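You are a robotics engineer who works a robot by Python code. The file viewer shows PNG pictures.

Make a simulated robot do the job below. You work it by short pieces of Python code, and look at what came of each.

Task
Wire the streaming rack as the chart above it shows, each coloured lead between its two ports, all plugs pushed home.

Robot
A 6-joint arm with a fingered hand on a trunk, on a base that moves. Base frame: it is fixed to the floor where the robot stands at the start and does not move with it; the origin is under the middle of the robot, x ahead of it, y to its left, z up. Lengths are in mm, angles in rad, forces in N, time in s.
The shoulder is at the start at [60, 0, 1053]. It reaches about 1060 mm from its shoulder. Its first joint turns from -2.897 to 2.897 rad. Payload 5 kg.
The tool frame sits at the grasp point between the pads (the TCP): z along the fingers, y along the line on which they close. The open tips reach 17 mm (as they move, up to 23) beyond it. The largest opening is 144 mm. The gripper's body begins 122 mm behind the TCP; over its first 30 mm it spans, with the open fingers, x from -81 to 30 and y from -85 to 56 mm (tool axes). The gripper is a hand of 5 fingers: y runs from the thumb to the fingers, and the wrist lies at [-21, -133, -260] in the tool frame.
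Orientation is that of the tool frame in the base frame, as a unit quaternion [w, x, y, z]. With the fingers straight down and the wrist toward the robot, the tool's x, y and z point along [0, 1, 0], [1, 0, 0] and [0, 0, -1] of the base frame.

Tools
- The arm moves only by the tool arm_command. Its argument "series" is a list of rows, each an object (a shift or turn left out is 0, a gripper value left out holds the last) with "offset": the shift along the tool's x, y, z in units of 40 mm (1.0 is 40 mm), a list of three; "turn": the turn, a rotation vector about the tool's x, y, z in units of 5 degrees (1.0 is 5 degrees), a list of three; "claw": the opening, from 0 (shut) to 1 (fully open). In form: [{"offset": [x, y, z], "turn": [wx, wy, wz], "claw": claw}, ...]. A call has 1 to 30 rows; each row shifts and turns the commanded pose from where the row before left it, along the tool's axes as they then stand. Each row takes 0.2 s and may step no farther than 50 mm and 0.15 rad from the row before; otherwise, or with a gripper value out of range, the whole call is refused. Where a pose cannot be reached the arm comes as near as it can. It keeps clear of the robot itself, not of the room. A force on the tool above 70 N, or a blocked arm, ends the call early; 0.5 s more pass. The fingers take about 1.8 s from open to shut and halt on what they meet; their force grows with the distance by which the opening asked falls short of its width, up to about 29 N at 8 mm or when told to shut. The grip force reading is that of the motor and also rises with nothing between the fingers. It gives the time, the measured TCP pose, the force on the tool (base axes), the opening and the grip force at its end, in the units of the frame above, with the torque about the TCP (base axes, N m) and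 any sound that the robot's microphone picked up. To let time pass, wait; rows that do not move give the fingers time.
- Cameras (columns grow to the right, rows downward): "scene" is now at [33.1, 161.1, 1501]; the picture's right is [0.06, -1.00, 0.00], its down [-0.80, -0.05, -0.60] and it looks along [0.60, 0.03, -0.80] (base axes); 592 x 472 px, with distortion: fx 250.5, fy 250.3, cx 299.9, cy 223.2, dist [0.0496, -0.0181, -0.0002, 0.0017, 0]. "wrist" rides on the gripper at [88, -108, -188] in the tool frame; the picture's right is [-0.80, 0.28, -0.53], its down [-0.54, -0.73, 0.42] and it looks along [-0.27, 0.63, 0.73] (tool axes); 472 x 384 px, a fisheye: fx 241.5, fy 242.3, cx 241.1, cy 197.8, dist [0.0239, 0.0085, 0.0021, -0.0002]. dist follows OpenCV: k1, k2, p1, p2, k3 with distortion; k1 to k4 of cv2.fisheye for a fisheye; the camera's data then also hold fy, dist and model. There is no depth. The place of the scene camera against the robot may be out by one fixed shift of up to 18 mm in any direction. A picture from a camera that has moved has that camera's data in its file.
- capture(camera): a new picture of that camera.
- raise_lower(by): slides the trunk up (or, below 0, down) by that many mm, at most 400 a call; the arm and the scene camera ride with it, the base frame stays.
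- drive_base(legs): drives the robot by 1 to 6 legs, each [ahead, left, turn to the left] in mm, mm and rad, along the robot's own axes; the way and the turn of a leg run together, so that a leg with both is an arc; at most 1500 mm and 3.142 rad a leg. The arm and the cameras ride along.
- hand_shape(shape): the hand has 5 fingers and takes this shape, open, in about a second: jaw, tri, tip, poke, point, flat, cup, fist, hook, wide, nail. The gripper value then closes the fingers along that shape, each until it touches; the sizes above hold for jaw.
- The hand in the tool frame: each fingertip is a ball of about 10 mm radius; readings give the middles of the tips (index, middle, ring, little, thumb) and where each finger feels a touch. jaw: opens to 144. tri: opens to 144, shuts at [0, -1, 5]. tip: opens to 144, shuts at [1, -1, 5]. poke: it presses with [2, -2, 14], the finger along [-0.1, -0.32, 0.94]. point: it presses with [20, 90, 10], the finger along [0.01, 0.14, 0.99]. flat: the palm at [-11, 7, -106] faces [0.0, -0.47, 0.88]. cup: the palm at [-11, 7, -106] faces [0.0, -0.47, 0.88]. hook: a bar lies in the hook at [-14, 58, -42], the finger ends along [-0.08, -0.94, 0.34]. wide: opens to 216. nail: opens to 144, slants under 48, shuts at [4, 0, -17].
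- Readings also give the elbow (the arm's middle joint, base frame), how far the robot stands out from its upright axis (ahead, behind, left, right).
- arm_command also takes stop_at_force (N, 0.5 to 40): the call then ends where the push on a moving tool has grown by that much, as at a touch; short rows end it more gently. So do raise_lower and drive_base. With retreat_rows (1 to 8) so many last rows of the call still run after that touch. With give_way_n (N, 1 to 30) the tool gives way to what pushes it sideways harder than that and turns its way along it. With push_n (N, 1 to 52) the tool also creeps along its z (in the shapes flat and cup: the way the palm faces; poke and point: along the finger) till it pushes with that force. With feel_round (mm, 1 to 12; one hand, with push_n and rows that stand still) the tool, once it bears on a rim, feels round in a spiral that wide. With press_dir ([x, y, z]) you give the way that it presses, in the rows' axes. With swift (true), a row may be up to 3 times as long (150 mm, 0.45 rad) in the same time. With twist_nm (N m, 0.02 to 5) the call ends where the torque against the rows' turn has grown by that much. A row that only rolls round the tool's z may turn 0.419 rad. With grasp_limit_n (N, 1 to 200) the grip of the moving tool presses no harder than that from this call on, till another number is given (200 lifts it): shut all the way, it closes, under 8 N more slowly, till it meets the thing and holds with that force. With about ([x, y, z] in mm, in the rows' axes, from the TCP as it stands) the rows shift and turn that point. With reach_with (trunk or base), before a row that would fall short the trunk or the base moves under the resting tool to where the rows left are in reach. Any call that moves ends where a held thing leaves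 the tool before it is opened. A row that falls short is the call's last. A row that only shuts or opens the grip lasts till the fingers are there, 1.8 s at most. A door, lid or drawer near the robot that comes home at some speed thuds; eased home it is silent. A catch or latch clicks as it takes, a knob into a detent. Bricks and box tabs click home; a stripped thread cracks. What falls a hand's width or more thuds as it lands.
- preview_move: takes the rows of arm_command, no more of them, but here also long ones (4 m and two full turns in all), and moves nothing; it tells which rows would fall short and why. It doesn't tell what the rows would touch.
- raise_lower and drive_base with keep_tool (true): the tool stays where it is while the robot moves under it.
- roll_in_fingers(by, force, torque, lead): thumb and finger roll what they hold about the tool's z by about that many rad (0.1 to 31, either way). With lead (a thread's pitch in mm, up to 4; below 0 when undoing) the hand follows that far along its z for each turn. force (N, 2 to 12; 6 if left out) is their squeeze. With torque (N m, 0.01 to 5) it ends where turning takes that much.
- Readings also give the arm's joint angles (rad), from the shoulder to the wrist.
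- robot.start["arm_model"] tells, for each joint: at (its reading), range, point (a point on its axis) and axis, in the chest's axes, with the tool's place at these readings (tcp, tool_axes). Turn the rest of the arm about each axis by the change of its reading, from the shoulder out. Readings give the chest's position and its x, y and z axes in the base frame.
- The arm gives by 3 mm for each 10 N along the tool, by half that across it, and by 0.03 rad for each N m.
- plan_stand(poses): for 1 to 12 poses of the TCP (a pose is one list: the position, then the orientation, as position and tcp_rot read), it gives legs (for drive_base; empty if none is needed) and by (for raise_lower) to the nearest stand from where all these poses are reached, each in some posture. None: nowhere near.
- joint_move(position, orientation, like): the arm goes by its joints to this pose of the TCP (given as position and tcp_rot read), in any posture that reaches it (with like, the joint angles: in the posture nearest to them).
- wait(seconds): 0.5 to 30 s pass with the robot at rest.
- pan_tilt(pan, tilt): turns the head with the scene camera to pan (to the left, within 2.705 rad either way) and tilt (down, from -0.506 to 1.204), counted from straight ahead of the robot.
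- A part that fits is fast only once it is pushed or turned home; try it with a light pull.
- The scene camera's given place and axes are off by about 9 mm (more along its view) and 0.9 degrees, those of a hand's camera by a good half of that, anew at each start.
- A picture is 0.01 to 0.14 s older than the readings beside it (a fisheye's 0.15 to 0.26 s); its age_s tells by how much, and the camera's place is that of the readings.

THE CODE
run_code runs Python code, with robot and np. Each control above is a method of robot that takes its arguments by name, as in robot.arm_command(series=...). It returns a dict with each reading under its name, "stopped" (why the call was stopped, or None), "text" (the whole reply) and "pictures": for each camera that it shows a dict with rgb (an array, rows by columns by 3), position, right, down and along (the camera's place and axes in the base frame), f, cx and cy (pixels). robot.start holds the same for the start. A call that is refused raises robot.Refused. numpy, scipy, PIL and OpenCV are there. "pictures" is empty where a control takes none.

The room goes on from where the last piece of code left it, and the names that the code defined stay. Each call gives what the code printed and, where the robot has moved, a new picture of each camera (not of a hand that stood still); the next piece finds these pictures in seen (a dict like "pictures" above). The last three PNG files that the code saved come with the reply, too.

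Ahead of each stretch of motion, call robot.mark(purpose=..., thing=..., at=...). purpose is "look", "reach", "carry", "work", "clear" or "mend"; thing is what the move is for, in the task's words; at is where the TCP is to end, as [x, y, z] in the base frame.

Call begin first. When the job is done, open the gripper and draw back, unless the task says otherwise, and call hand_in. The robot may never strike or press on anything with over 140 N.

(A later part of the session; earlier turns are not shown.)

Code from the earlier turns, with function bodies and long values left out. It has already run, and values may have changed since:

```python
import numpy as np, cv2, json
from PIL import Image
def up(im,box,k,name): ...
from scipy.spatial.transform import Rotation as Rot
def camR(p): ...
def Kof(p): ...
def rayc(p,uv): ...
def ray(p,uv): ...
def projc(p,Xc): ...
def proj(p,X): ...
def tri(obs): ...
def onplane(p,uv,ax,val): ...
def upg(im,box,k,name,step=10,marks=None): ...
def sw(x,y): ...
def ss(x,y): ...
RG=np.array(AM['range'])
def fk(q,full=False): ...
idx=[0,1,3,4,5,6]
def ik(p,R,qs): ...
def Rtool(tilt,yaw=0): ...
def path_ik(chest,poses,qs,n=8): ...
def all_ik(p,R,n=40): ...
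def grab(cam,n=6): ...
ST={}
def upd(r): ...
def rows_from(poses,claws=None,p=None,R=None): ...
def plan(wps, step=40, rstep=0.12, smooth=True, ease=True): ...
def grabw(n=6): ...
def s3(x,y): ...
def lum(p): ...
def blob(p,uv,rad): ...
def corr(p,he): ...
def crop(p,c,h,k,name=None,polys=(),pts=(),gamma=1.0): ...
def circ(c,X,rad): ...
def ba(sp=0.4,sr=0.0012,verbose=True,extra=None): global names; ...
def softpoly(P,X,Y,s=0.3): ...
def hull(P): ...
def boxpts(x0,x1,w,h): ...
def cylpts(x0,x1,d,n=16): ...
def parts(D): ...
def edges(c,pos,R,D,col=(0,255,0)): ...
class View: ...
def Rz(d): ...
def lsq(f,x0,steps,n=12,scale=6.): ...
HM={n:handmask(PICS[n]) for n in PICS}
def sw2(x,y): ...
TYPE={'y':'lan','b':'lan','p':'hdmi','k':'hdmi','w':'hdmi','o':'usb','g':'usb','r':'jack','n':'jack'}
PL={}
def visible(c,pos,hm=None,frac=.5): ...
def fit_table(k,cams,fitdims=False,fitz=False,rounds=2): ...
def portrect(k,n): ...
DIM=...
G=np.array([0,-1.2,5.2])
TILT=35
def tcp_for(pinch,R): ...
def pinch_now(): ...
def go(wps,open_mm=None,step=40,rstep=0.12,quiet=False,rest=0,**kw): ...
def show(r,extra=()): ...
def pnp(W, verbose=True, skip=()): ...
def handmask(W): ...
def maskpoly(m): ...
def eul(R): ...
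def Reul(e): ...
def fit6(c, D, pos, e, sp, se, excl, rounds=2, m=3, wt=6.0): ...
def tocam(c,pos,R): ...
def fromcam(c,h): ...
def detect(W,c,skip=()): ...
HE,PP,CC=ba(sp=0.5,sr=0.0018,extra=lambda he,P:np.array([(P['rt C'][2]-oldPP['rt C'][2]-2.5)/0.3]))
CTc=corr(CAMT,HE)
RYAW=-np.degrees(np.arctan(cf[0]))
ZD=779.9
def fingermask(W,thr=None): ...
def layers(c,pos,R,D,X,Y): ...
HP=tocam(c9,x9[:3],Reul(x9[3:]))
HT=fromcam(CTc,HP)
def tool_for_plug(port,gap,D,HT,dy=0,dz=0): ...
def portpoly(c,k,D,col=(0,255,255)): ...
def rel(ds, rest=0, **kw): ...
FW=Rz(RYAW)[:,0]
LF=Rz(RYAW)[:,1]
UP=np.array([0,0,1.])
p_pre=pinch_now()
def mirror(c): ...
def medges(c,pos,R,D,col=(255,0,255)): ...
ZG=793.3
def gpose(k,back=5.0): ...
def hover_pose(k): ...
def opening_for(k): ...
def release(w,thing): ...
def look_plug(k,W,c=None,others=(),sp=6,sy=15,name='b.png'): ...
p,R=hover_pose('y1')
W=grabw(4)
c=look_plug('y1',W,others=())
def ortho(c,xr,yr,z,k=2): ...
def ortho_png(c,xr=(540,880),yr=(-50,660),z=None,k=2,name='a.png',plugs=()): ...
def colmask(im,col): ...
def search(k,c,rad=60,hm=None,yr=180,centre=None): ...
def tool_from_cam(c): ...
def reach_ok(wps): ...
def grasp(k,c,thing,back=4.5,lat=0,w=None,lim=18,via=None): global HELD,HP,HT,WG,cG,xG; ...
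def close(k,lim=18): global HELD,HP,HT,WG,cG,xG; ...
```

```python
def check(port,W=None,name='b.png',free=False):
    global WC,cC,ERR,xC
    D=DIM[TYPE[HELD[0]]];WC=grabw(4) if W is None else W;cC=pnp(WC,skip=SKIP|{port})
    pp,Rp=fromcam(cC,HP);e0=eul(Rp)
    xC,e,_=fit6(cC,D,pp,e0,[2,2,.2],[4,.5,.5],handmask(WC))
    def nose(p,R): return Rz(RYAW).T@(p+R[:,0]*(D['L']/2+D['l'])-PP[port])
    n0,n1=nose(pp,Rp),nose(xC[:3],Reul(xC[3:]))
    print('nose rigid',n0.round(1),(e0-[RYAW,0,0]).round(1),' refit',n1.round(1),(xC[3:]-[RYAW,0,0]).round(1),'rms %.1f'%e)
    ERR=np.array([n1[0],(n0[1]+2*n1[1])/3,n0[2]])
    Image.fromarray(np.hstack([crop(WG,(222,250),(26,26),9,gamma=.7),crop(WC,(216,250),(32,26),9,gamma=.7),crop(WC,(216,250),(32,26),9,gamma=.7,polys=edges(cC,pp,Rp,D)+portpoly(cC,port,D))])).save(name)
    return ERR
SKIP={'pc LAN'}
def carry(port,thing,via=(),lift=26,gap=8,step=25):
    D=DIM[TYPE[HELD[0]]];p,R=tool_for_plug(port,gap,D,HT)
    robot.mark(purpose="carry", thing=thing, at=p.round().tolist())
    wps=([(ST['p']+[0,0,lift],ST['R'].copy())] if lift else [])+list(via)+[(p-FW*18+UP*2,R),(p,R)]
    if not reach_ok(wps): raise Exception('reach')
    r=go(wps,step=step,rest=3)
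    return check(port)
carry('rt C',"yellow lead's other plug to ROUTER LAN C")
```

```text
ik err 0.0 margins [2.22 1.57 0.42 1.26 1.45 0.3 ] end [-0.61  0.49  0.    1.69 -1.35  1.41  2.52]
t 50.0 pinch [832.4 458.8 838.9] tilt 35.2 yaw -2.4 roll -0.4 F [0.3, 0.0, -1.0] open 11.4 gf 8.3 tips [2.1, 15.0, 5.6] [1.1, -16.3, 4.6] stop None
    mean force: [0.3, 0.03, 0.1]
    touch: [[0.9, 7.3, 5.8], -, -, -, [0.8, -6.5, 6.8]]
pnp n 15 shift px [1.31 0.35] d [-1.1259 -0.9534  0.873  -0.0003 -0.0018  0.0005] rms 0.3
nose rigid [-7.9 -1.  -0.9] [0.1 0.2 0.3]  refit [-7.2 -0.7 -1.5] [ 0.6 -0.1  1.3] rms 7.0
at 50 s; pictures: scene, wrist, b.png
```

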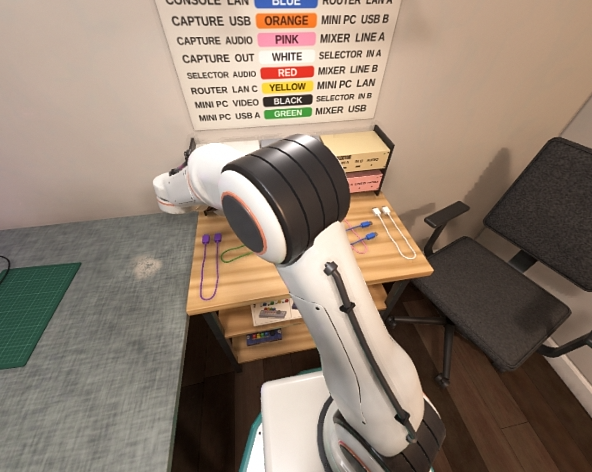

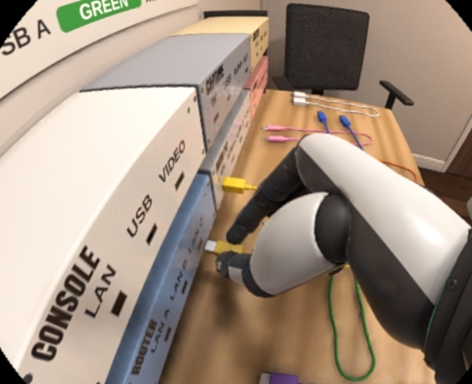

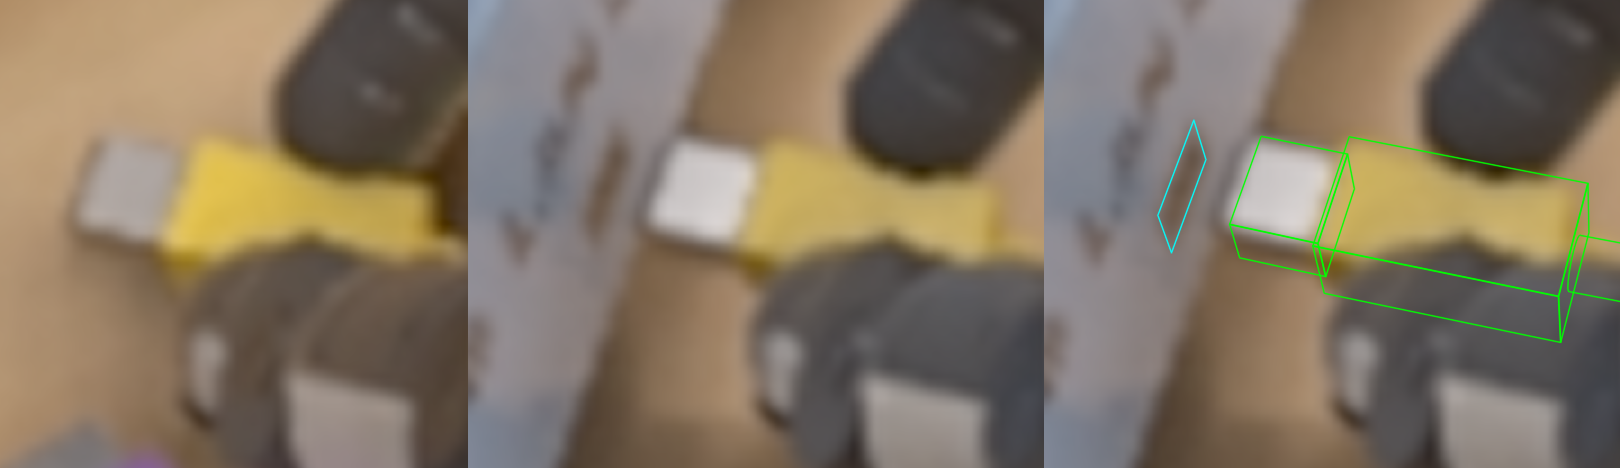

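```python
def depth_now(port,W=None):
    D=DIM[TYPE[HELD[0]]];W=grabw(3) if W is None else W;c=pnp(W,False,skip=SKIP|{port});pp,Rp=fromcam(c,HP)
    return Rz(RYAW).T@(pp+Rp[:,0]*(D['L']/2+D['l'])-PP[port]),W,c
def view_home(port,W,c,name='b.png'):
    D=DIM[TYPE[HELD[0]]];home=PP[port]-FW*D['L']/2;E=edges(c,home,Rz(RYAW),{**D,'l':0.01})
    Image.fromarray(np.hstack([crop(W,(220,250),(32,28),10,gamma=.8),crop(W,(220,250),(32,28),10,gamma=.8,polys=E)])).save(name)
def enter(port,thing,err=None,f=4.0):
    global p_pre,WE,cE,DEP
    err=ERR if err is None else err;D=DIM[TYPE[HELD[0]]]
    robot.mark(purpose="work", thing=thing, at=(ST['p']+FW*(D['l']-err[0])).round().tolist())
    p_pre=pinch_now();n=int(np.ceil((-err[0]+6)/2))
    r=rel([FW*2-LF*err[1]-UP*err[2]]+[FW*2]*(n-1),stop_at_force=f)
    DEP,WE,cE=depth_now(port);print('nose',DEP.round(1),'by readings %.1f'%(err[0]+(pinch_now()-p_pre)@FW))
    view_home(port,WE,cE);return DEP[0]
def seat(port,f=20.,extra=10,lim=26):
    global SNAP,WE,cE
    D=DIM[TYPE[HELD[0]]];d=D['l']-DEP[0]+extra;n=int(np.ceil(d/2))
    r=rel([FW*d/n+UP*0.1]*n,stop_at_force=f,grasp_limit_n=lim)
    SNAP='snap' in r['text'] or 'click' in r['text']
    dd,WE,cE=depth_now(port);print('nose',dd.round(1),'snap',SNAP);view_home(port,WE,cE);return SNAP
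d=enter('rt C',"yellow plug into ROUTER LAN C")
if d>1.8: seat('rt C')
```

```text
t 51.7 pinch [839.1 460.8 841.4] tilt 35.2 yaw -2.3 roll -0.4 F [-0.2, -0.1, 0.0] open 9.7 gf 14.5 tips [1.1, 15.1, 6.3] [0.5, -14.7, 3.4] stop stopped in row 6: the force on the tool changed by as much as was asked; the commanded pose now lies on the row's line, as far along as the tool got
    touch: [[1.2, 8.5, 5.5], -, -, -, [0.2, -6.9, 6.3]]
    stopped in row 6: the force on the tool changed by as much as was asked; the commanded pose now lies on the row's line, as far along as the tool got
nose [0.  0.6 0.1] by readings -0.5
at 52 s; pictures: scene, wrist, b.png
```

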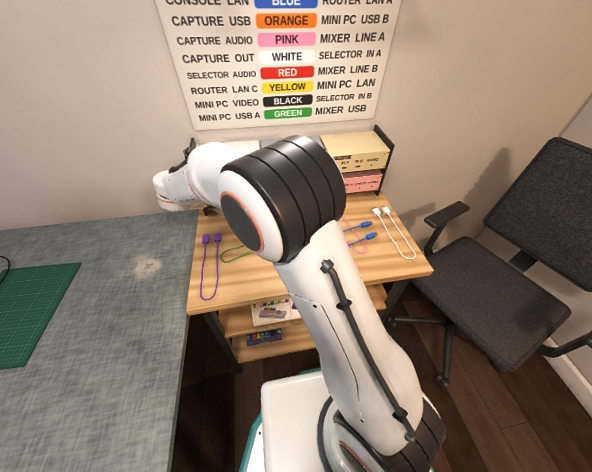

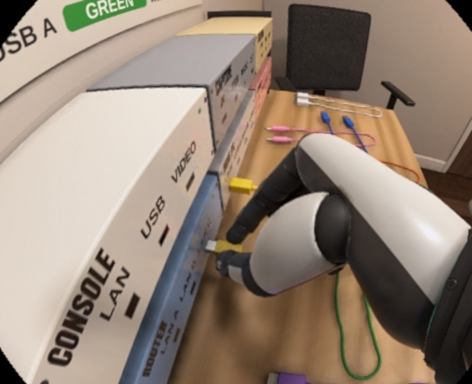

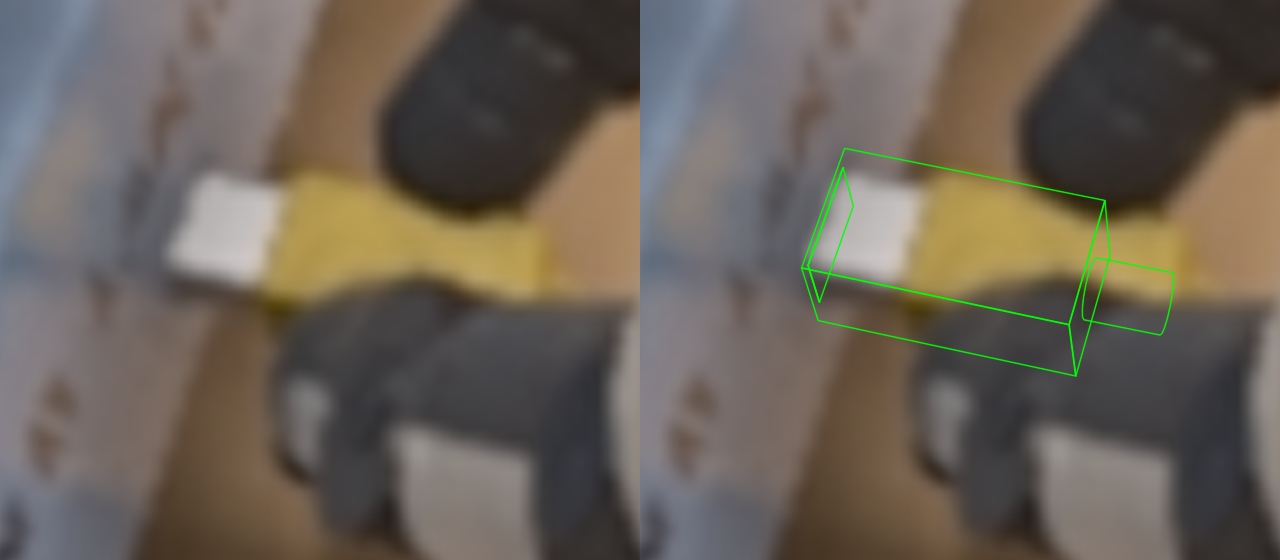

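```python
def feel(port,push=17,rad=2.5,n=6,lim=26):
    global SNAP,WE,cE,DEP
    r=upd(robot.arm_command(series=[{}]*n,push_n=push,feel_round=rad,press_dir=(ST['R'].T@FW).tolist(),grasp_limit_n=lim));show(r)
    SNAP='snap' in r['text'].split('heard')[-1] if 'heard' in r['text'] else False
    DEP,WE,cE=depth_now(port);print('nose',DEP.round(1),'snap',SNAP);view_home(port,WE,cE);return SNAP
feel('rt C')
```

```text
t 56.6 pinch [851.  460.8 844.3] tilt 30.2 yaw -5.2 roll -2.2 F [-6.0, 0.6, 0.1] open 9.6 gf 26.4 tips [1.7, 14.4, 4.6] [0.4, -14.8, 3.5] stop stopped in row 6: it sank and bears again, or is held from two sides; the commanded pose is now the measured one
    mean force: [-7.79, 0.5, 1.08]
    touch: [[0.7, 7.6, 5.6], -, -, -, [-1.0, -7.1, 7.2]]
    the tool went since the first touch: [10.3, 0.3, 2.6]
    heard: snap
    stopped in row 6: it sank and bears again, or is held from two sides; the commanded pose is now the measured one
nose [10.3 -1.2  1. ] snap True
at 57 s; pictures: scene, wrist, b.png
```

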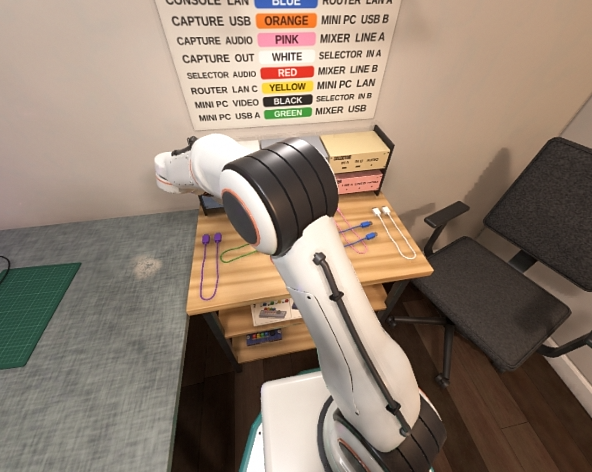

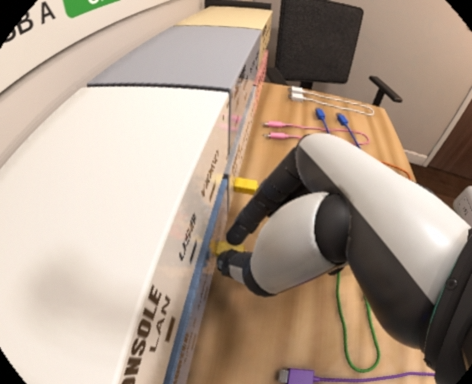

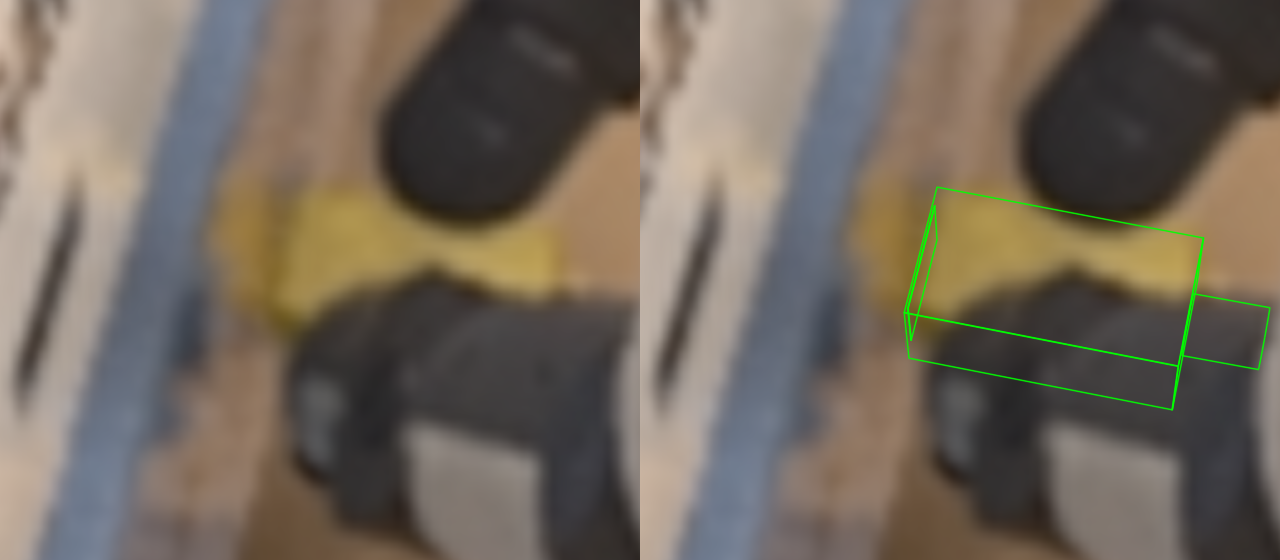

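```python
def pull(port,f=3.0):
    F=-np.array(ST['r']['contact_force'])@FW;d=max(F,0)/1.9+f/2.2;n=int(np.ceil(d/3))
    a=pinch_now();r=rel([-FW*d/n]*n,rest=2);print('went back %.1f of %.1f'%((a-pinch_now())@FW,d))
    return r
DONE={'pc LAN':'y2'}
def done(port): DONE[port]=HELD;SKIP.add(port);PL.pop(HELD,None)
PL.pop('y2')
def to_hover(k,thing,via=(),w=None,step=35,out=(-14,0,26)):
    global WH,cH
    p,R=hover_pose(k);robot.mark(purpose="reach", thing=thing, at=p.round().tolist())
    wps=([(ST['p']+out,ST['R'].copy())] if out is not None else [])+list(via)+[(p,R)]
    if not reach_ok(wps): raise Exception('reach')
    go(wps,open_mm=w,step=step,rest=3);WH=grabw(4);cH=pnp(WH,skip=SKIP)
pull('rt C');done('rt C')
release(21,"yellow plug in ROUTER LAN C")
p,R=hover_pose('o1')
to_hover('o1',"orange lead's plug",via=[(np.array([790,400,890.]),Rtool(35,0)),(p+[10,30,35],R)],w=18)
search('o1',cH,15,handmask(WH),30);look_plug('o1',WH,cH)
ortho_png(cH,plugs=list(PL));
```

```text
t 57.5 pinch [849.9 460.2 843.2] tilt 30.5 yaw -5.0 roll -2.2 F [3.2, 1.4, -0.1] open 9.7 gf 26.1 tips [1.7, 14.4, 4.6] [1.9, -14.4, 4.0] stop None
    mean force: [1.34, 1.47, -0.76]
    touch: [[1.5, 6.6, 5.9], -, -, -, [0.4, -7.6, 7.7]]
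went back 1.1 of 4.5
t 58.8 pinch [848.4 459.7 842.8] tilt 30.4 yaw -5.3 roll -2.2 F [1.0, 0.7, -0.9] open 22.7 gf 0.1 tips [0.7, 19.8, 4.8] [1.2, -21.2, 4.0] stop None
    mean force: [0.93, 0.74, -0.01]
ik err 0.0 margins [2.29 1.5  0.2  1.32 1.37 0.24] end [-0.24  0.05  0.    2.37 -1.54  0.92  2.76]
t 62.3 pinch [731.6 241.5 815.9] tilt 35.1 yaw 2.0 roll 0.0 F [-0.6, 0.0, -0.4] open 15.8 gf 0.0 tips [1.5, 18.9, 6.6] [0.1, -20.3, 4.5] stop None
    mean force: [0.02, 0.17, -0.09]
pnp n 13 shift px [0.54 1.11] d [ 0.4754 -1.0321 -1.0267 -0.001  -0.0026  0.001 ] rms 0.05
search o1 score 0.64 [757.6 238.5   8. ]
o1 [756.6 239.3 784.4   3.7] moved [-0.9  0.8 -0.  -4.3] rms 3.4
at 62 s; pictures: scene, wrist, b.png, a.png
```

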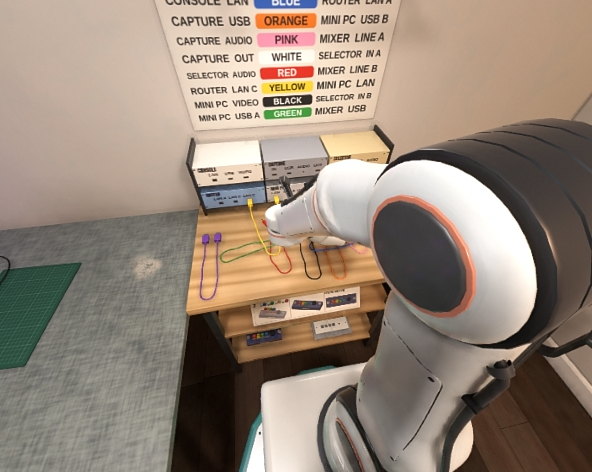

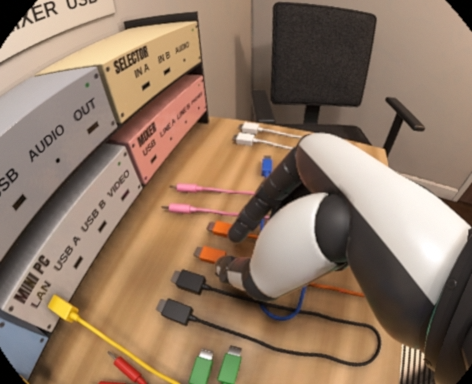

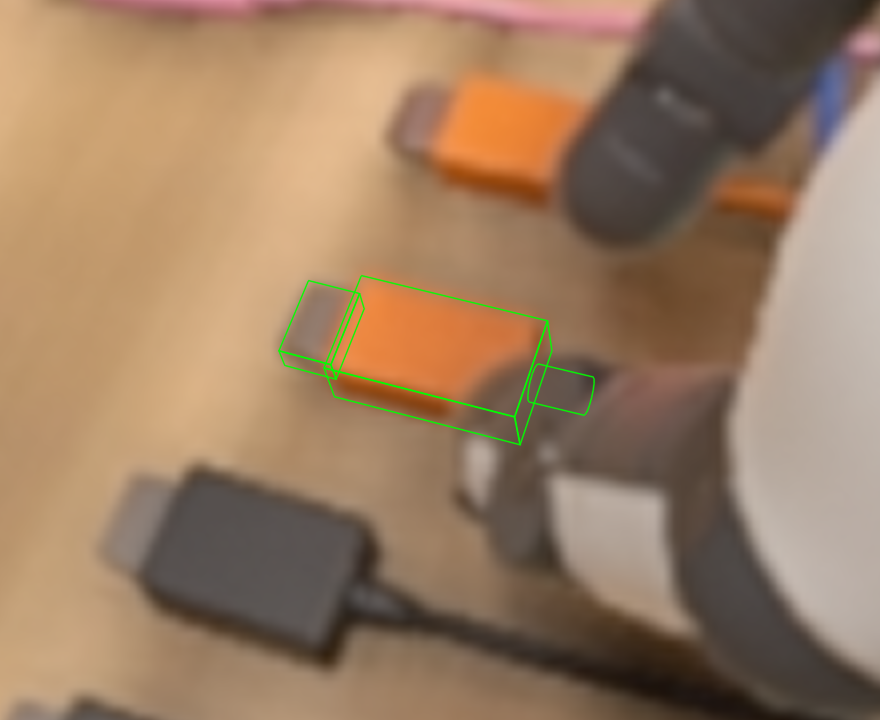

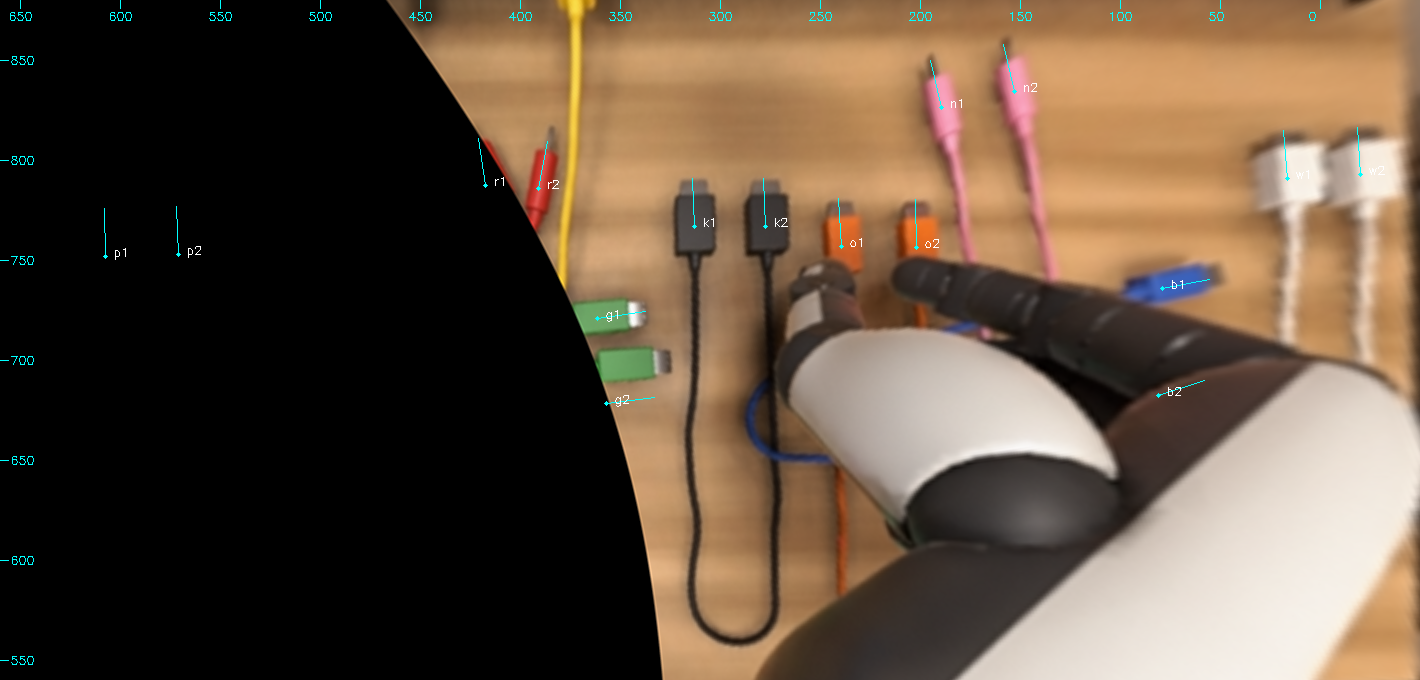

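```python
HM['W2']=HM['W2'];cams=[(cH,handmask(WH)),(CC['W3'],HM['W3']),(CC['W4'],HM['W4']),(CC['W2'],HM['W2'])]
ims=[]
for ty,ks in [('usb',['o1','o2']),('hdmi',['k1','k2']),('jack',['n1','n2'])]:
    D=DIM[ty];dk=['L','W','l'] if D.get('round') else ['L','W','H','l']
    vs={k:[View(c,PL[k]['pos'],Rz(PL[k]['yaw']),D,hm) for c,hm in cams if visible(c,PL[k]['pos'],hm)] for k in ks}
    def f(x):
        Dx={**D,**dict(zip(dk,x))}
        if D.get('round'): Dx['H']=Dx['W']
        o=len(dk)
        return np.concatenate([v.res(np.r_[x[o+3*i:o+3*i+2],ZD+Dx['H']/2],Rz(x[o+3*i+2]),Dx) for i,k in enumerate(ks) for v in vs[k]])
    x0=np.r_[[D[a] for a in dk],np.concatenate([np.r_[PL[k]['pos'][:2],PL[k]['yaw']] for k in ks])]
    x,r,_=lsq(f,x0,np.r_[np.full(len(dk),.15),[.15,.15,.5]*len(ks)],8);print(ty,x.round(1),r.std())
    Dx={**D,**dict(zip(dk,x))};o=len(dk)
    if D.get('round'): Dx['H']=Dx['W']
    row=[]
    for i,k in enumerate(ks):
        pos=np.r_[x[o+3*i:o+3*i+2],ZD+Dx['H']/2];u=proj(cH,pos)
        row+=[crop(WH,u,20,9),crop(WH,u,20,9,polys=edges(cH,pos,Rz(x[o+3*i+2]),Dx))]
    ims.append(np.hstack(row))
Image.fromarray(np.vstack(ims)).save('a.png')
```

```text
usb [ 27.3  14.8   7.4   8.1 757.4 239.4   2.  757.  201.5   1.7] 3.7911825805946857
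hdmi [ 27.1  18.9  10.6   8.5 767.  313.    1.1 767.2 277.2   1.4] 5.98434639874968
jack [ 28.   11.7  12.4 825.5 189.3  13.5 833.8 152.7  13.4] 5.414620041108511
at 62 s; pictures: a.png
```

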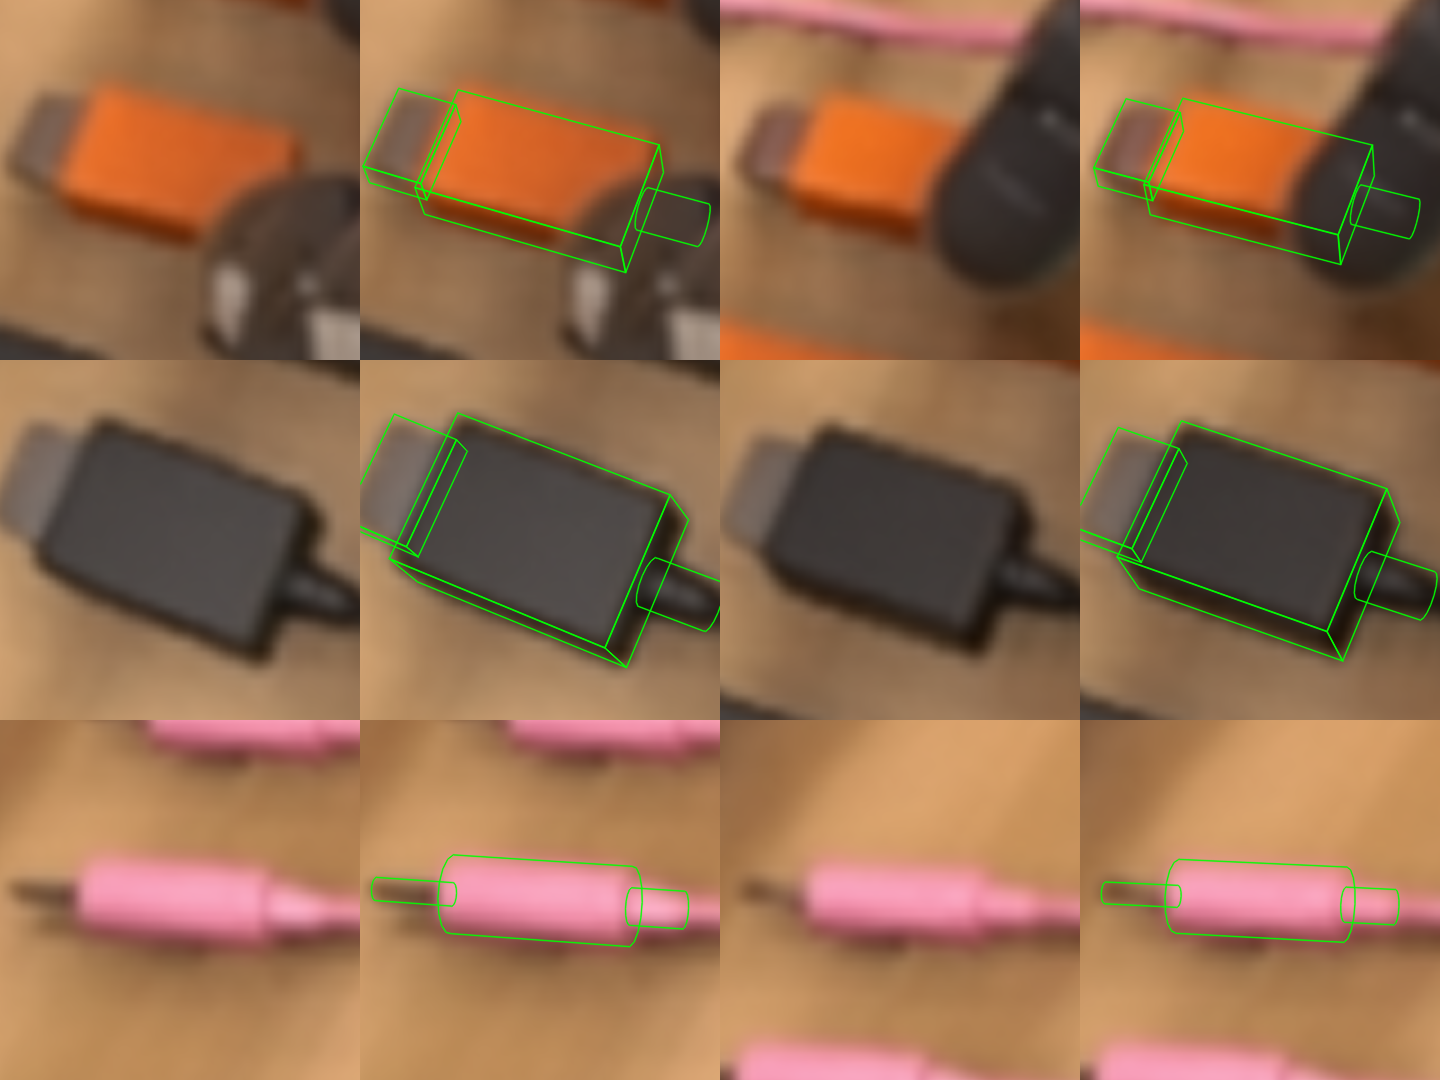

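```python
DIM['usb'].update(L=27.5,W=15,H=8,l=8.1);DIM['hdmi'].update(L=27.5,W=19,H=10.3,l=8.5);DIM['jack'].update(L=28,W=10.6,H=10.6,l=12.5)
PL['o1'].update(pos=np.array([757.2,239.4,ZD+4]),yaw=2.0)
grasp('o1',cH,"orange lead's plug",back=4.0,lat=-0.5,w=19)
```

```text
ik err 0.0 margins [2.63 1.62 0.25 1.27 1.96 0.17] end [-0.23  0.15  0.    2.32 -1.59  0.9   2.83]
t 64.8 pinch [753.9 236.9 793.6] tilt 35.1 yaw 2.0 roll 0.0 F [0.5, -0.4, 0.9] open 17.6 gf 0.1 tips [1.5, 18.9, 6.6] [0.2, -21.5, 4.1] stop stopped in row 8: the force on the tool changed by as much as was asked; the commanded pose now lies on the row's line, as far along as the tool got
    stopped in row 8: the force on the tool changed by as much as was asked; the commanded pose now lies on the row's line, as far along as the tool got
t 67.0 pinch [753.1 237.6 797.1] tilt 34.9 yaw 2.2 roll -0.0 F [0.3, 0.3, 2.5] open 3.8 gf 17.7 tips [2.3, 10.5, 4.8] [2.3, -5.9, 2.9] stop stopped in row 3: the held thing left the tool; the commanded pose is now the measured one
    mean force: [-0.31, -0.16, 3.85]
    stopped in row 3: the held thing left the tool; the commanded pose is now the measured one
pnp n 12 shift px [0.46 0.31] d [ 0.4043 -0.1775 -1.0335 -0.0009 -0.0016 -0.0002] rms 0.04
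held [756.8 236.3 783.9  -0.8  -0.    0. ] rms 3.6 in tool [-5.5  0.4 18.7] yaw vs hand -2.9
at 67 s; pictures: scene, wrist, a.png
```

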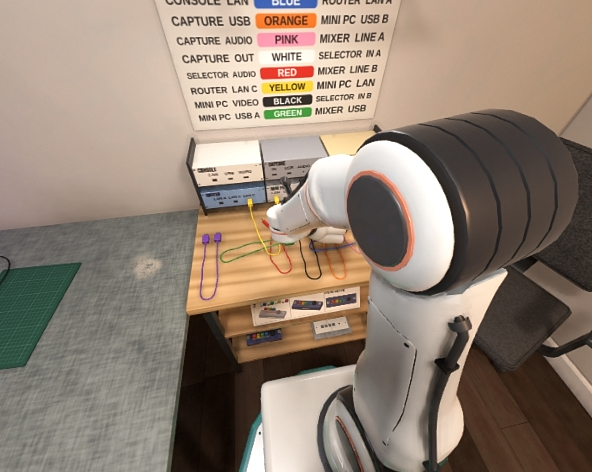

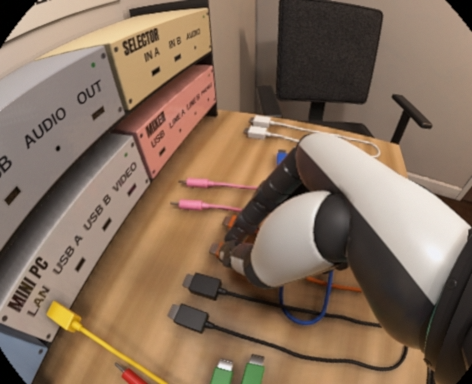

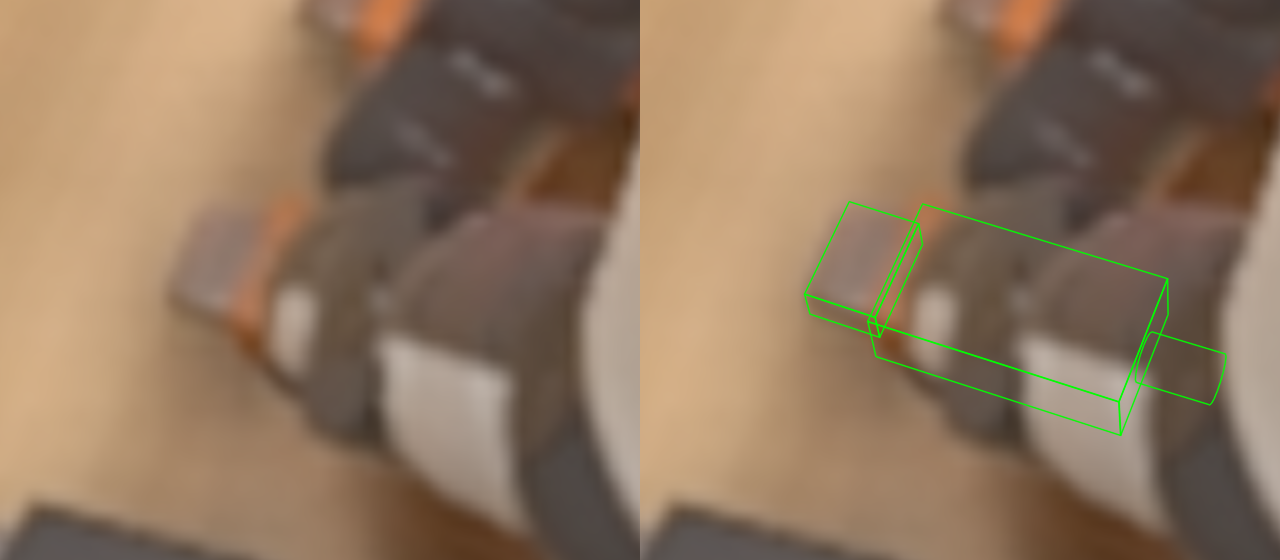

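```python
robot.mark(purpose="mend", thing="orange lead's plug, slid clear of its neighbours", at=(ST['p']+[44,4,0]).round().tolist())
R=ST['R'];d=np.array([44,4,0.])/6
r=upd(robot.arm_command(series=[{},{}]+[{'offset':(R.T@d/40).tolist()}]*6+[{},{}],push_n=3,press_dir=(R.T@[0,0,-1.]).tolist()));show(r)
W=grabw(3);crop(W,(235,255),(55,45),8,'a.png',gamma=.7);
```

```text
t 69.1 pinch [780.7 239.4 799. ] tilt 34.9 yaw 2.2 roll -0.0 F [0.2, -0.5, 0.1] open 0.0 gf 17.8 tips [1.6, 8.8, 5.6] [1.1, -6.1, 3.8] stop stopped in row 8: the held thing left the tool; the commanded pose is now the measured one
    stopped in row 8: the held thing left the tool; the commanded pose is now the measured one
at 69 s; pictures: scene, wrist, a.png
```

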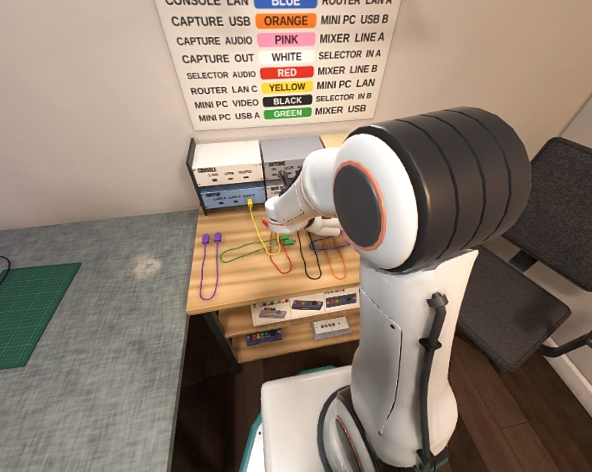

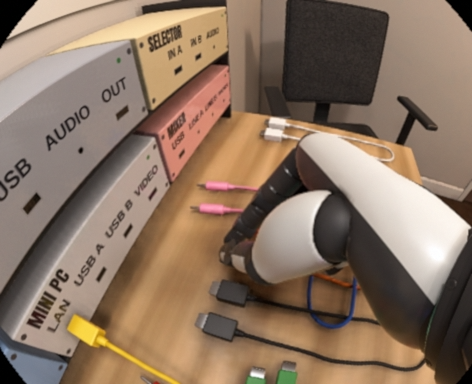

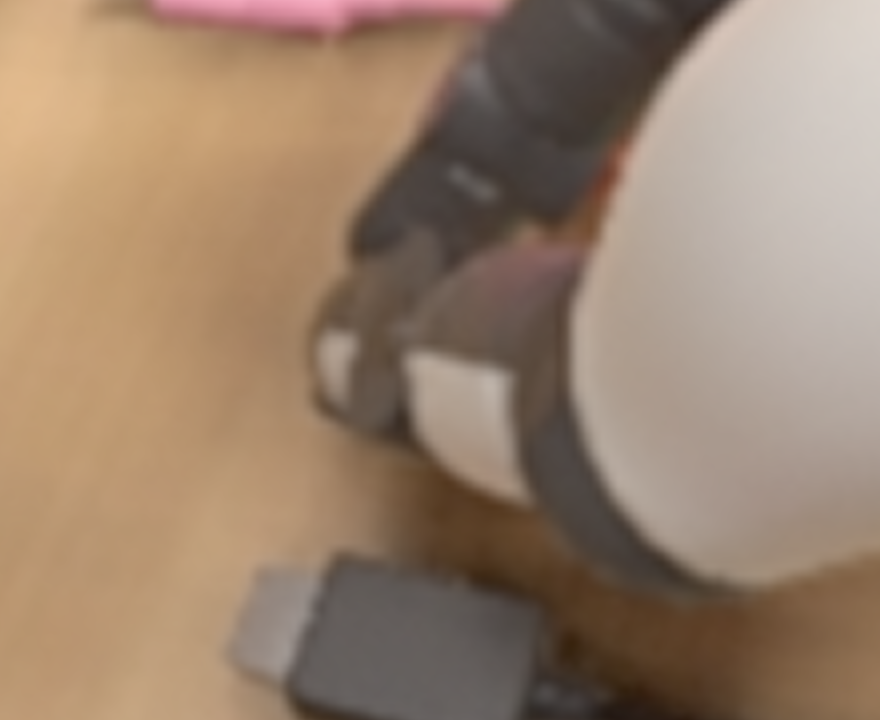

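```python
MODE={'tip':dict(G=np.array([0,-1.2,5.2]),TILT=35,ZG=793.3),'nail':dict(G=np.array([3,-0.3,-17.3]),TILT=22,ZG=791.5)}
def setmode(m):
    global G,TILT,ZG,SHAPE
    G,TILT,ZG=MODE[m]['G'],MODE[m]['TILT'],MODE[m]['ZG'];SHAPE=m
_fm_tip=fingermask
def fingermask(W,thr=None):
    if W['tips'][0][2]>-6: return _fm_tip(W)
    m=np.zeros(W['rgb'].shape[:2],np.uint8);ti,th=W['tips'][0],W['tips'][4];half=(ti[1]-th[1])/2
    ui,ut=proj(CTc,np.array([3.4,half-.3,-16.5])),proj(CTc,np.array([2.6,-half-.3,-18.1]))
    idx_=np.array([(-10.5,3),(-9,-5),(5,-34),(25,-60),(60,-50),(22,0),(11,3),(7,9),(0,11.5),(-7,9.5)])+ui
    thb=np.array([(-13,12),(-13,-4),(-8,-10.5),(1,-12.5),(9,-9),(12.5,-1),(13,10),(20,10),(26,-20),(36,-50),(80,-60),(80,56),(20,54),(-16,46),(-23,32),(-20,20)])+ut
    for a in (idx_,thb): cv2.fillPoly(m,[(a*16).astype(np.int32)],1,shift=4)
    cv2.fillPoly(m,[np.array([(254,265),(258,236),(270,210),(298,136),(320,128),(472,200),(472,384),(400,350),(350,285),(280,312),(254,300)])],1)
    return m>0
PL['o1'].update(pos=np.array([757.,237,ZD+4]),yaw=1.0)
robot.mark(purpose="mend", thing="orange lead's plug", at=[745,238,800])
go([(ST['p']+[-8,0,30],Rtool(32,2)),(np.array([755,238,845.]),Rtool(27,1))],open_mm=30,step=30,quiet=True)
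r=upd(robot.hand_shape(shape='nail'));setmode('nail')
p,R=hover_pose('o1')
r=upd(robot.arm_command(series=[{'claw':22/144}]));show(r)
to_hover('o1',"orange lead's plug",out=None,step=20)
search('o1',cH,25,handmask(WH),40);look_plug('o1',WH,cH,others=('k2',))
crop(WH,(235,255),(60,60),7,'a.png',gamma=.6,polys=maskpoly(handmask(WH)));
```

```text
t 74.2 pinch [750.2 238.4 861.2] tilt 26.7 yaw 0.9 roll -0.1 F [-0.2, 0.1, 0.2] open 22.9 gf 0.1 tips [4.1, 20.5, -16.3] [2.4, -22.4, -18.4] stop None
    mean force: [-0.01, -0.06, 0.13]
ik err 0.0 margins [2.64 1.63 0.38 1.57 1.85 0.65] end [-0.22  0.17  0.    2.19 -1.29  1.02  2.36]
t 75.8 pinch [731.3 236.4 815.4] tilt 22.3 yaw 0.9 roll 0.2 F [0.9, 0.6, 0.0] open 22.8 gf 0.0 tips [4.1, 20.5, -15.5] [2.4, -22.4, -18.4] stop None
    mean force: [0.19, 0.16, 0.06]
pnp n 12 shift px [0.57 0.35] d [-0.1641 -0.3714 -0.2184 -0.0004 -0.0017  0.    ] rms 0.05
search o1 score 0.66 [758. 234.   1.]
o1 [757.7 235.9 783.9   1.9] moved [-0.3  1.9 -0.   0.9] rms 3.3
k2 [767.5 278.3 785.    2.9] moved [ 0.5  0.9 -0.1  1.2] rms 4.8
at 76 s; pictures: scene, wrist, b.png, a.png
```

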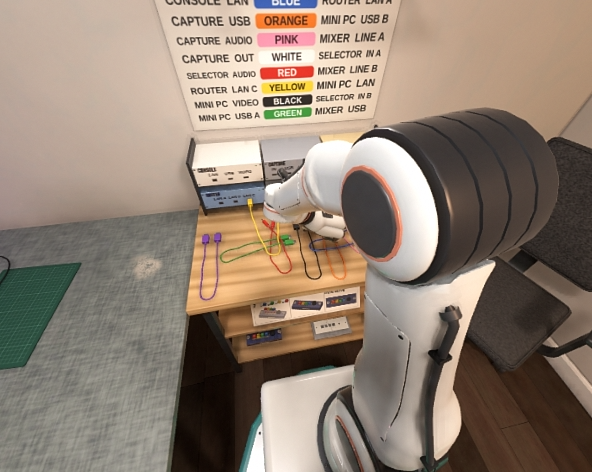

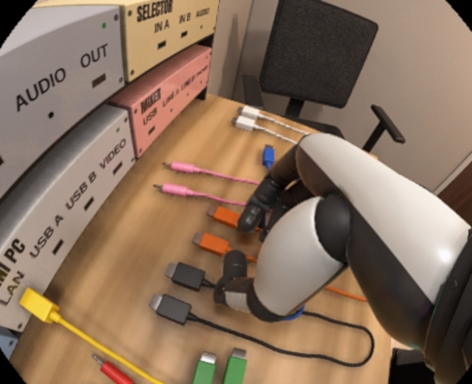

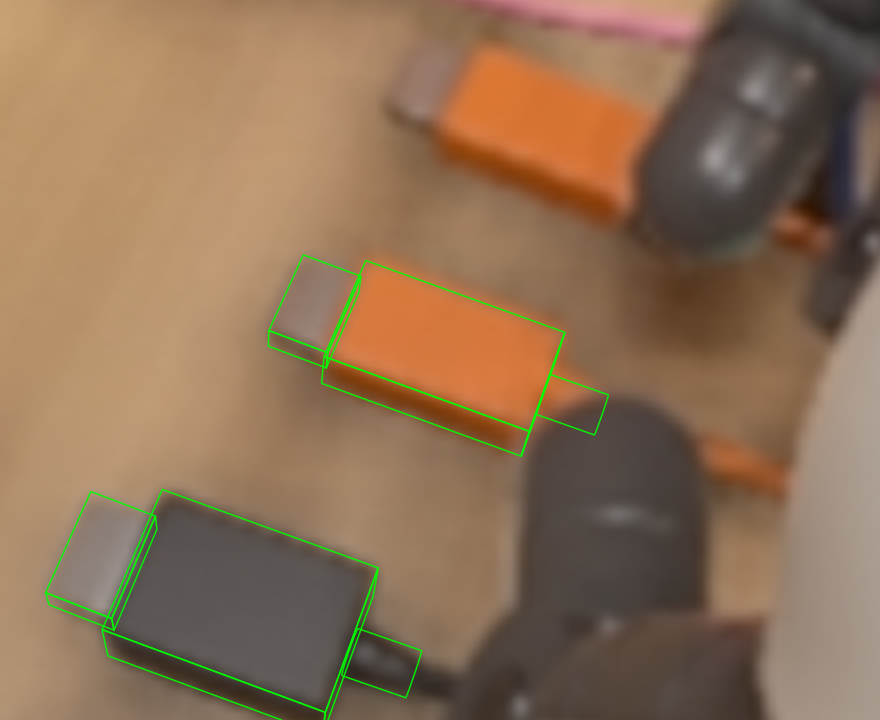

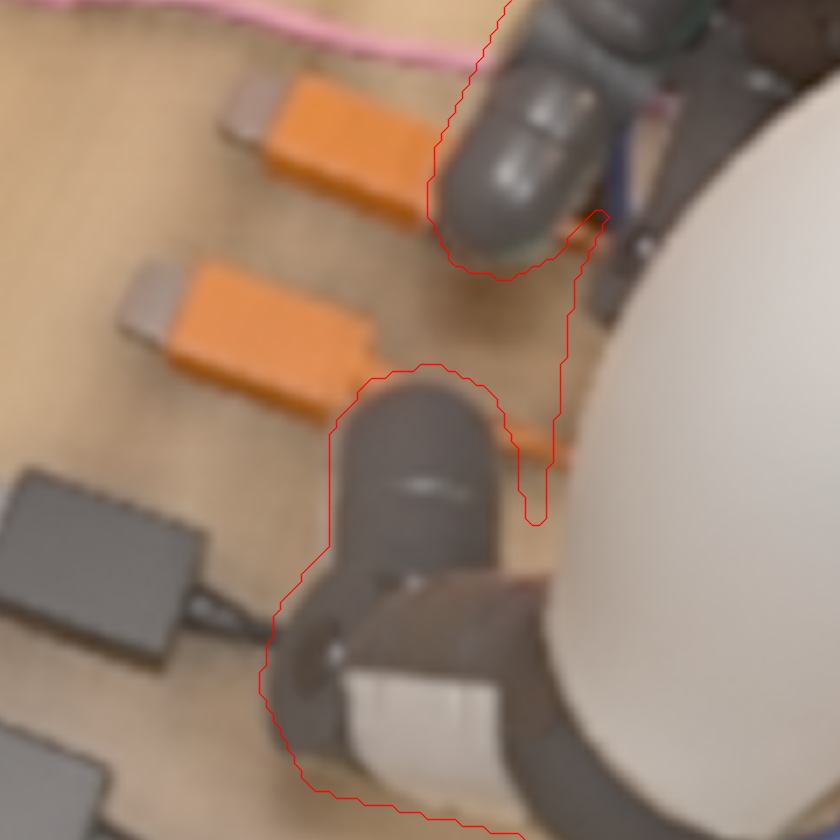

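```python
def descend(k,c,thing,back=4.5,lat=0,w=None,via=None,f=2.0,purpose="reach",roll=0):
    g,R=gpose(k,back);g=g+Rz(PL[k]['yaw'])@[0,lat,0]
    if roll: R=Rot.from_rotvec(Rz(PL[k]['yaw'])[:,0]*np.radians(roll)).as_matrix()@R
    ST['p'],ST['R']=tool_from_cam(c)
    wps=([] if via is None else via)+[(tcp_for(g+[0,0,14],R),R)]
    if not reach_ok(wps+[(tcp_for(g,R),R)]): raise Exception('reach')
    robot.mark(purpose=purpose, thing=thing, at=tcp_for(g,R).round().tolist())
    poses=plan(wps,14,.1);p1=poses[-1][0];poses+=[(p1-[0,0,d],R) for d in (4,7.5,10.5,13,15,17,19,21)]
    cl=None if w is None else [w/144.]+[None]*(len(poses)-1)
    r=upd(robot.arm_command(series=rows_from(poses,cl),stop_at_force=f));show(r)
    print('aim',g.round(1))
    return r
def touches():
    t=ST['r'].get('touch');out=[]
    if t is None: return
    for n,a in zip(['index','middle','ring','little','thumb'],t):
        if a is not None and not isinstance(a,str): print('  ',n,(ST['p']+ST['R']@np.array(a,float)).round(1))
r=descend('o1',cH,"orange lead's plug",back=5,lat=1.0,f=3.0);print(r.get('touch'));touches()
W=grabw(3);c=pnp(W,skip=SKIP);crop(W,(235,250),(50,50),8,'a.png',gamma=.6,polys=edges(c,PL['o1']['pos'],Rz(PL['o1']['yaw']),DIM['usb']));
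```

```text
ik err 0.0 margins [2.66 1.72 0.42 1.54 1.89 0.59] end [-0.21  0.26  0.    2.15 -1.32  0.97  2.41]
t 77.9 pinch [752.1 237.8 799.9] tilt 21.4 yaw 1.8 roll 0.1 F [-0.3, -0.5, 0.3] open 22.5 gf 0.1 tips [4.1, 20.5, -15.5] [2.4, -22.4, -18.4] stop stopped in row 6: the force on the tool changed by as much as was asked; the commanded pose now lies on the row's line, as far along as the tool got
    stopped in row 6: the force on the tool changed by as much as was asked; the commanded pose now lies on the row's line, as far along as the tool got
aim [752.7 236.7 791.5]
None
pnp n 9 shift px [0.07 2.15] d [ 0.4817 -1.7696 -1.4195 -0.0009 -0.0016  0.0013] rms 0.05
at 78 s; pictures: scene, wrist, a.png
```

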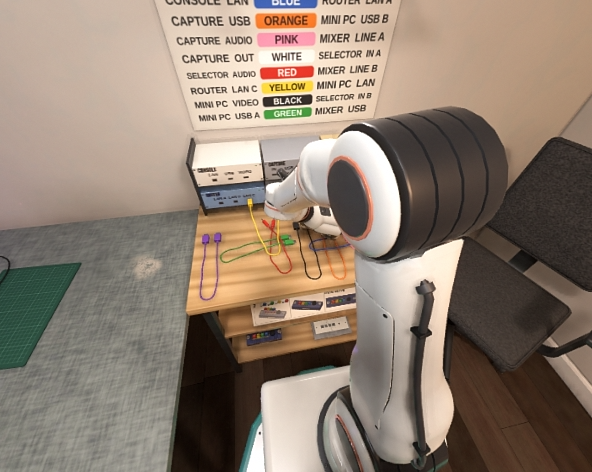

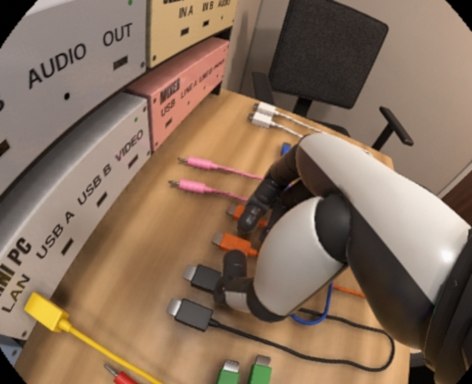

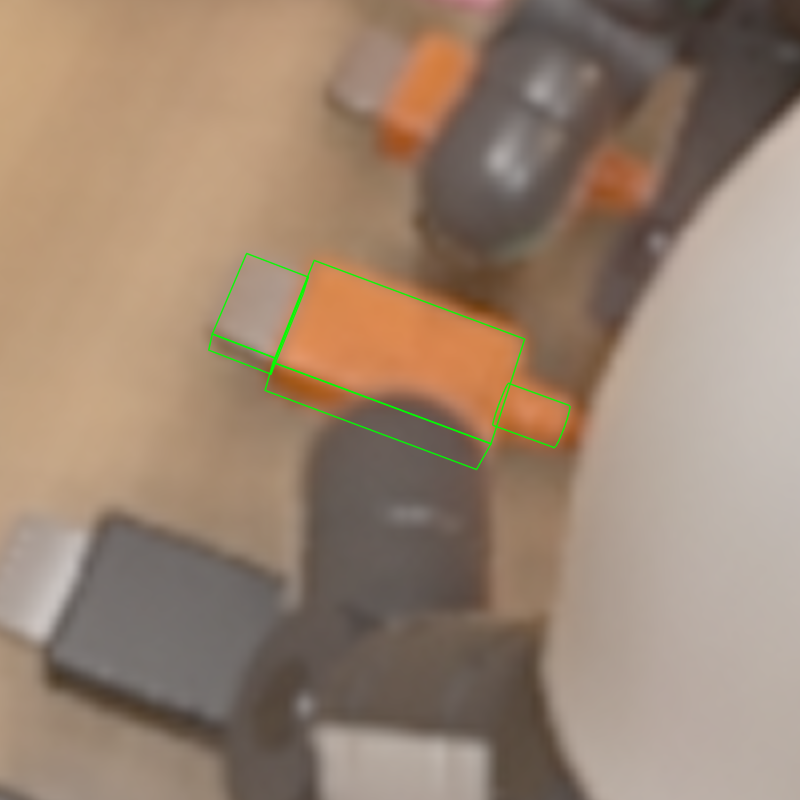

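```python
def press(n=4,f=3,extra=None,**kw):
    rows=[{} for i in range(n)]
    if extra: rows[0].update(extra)
    r=upd(robot.arm_command(series=rows,push_n=f,press_dir=(ST['R'].T@[0,0,-1.]).tolist(),**kw));show(r,('torque',));return r
r=press(5);print(r.get('touch'));touches()
```

```text
t 79.2 pinch [751.5 235.8 799.5] tilt 21.7 yaw 1.9 roll -0.2 F [-1.0, -0.6, 2.0] open 22.5 gf 0.0 tips [4.1, 20.5, -15.5] [2.4, -22.4, -18.4] stop None
    mean force: [-0.7, -0.22, 2.74]
    torque: [0.08, -0.02, 0.05]
    touch: [-, -, -, -, [1.8, -32.8, -10.0]]
[None, None, None, None, [1.8, -32.8, -10.0]]
   thumb [752.  268.4 792.4]
at 79 s; pictures: scene, wrist
```

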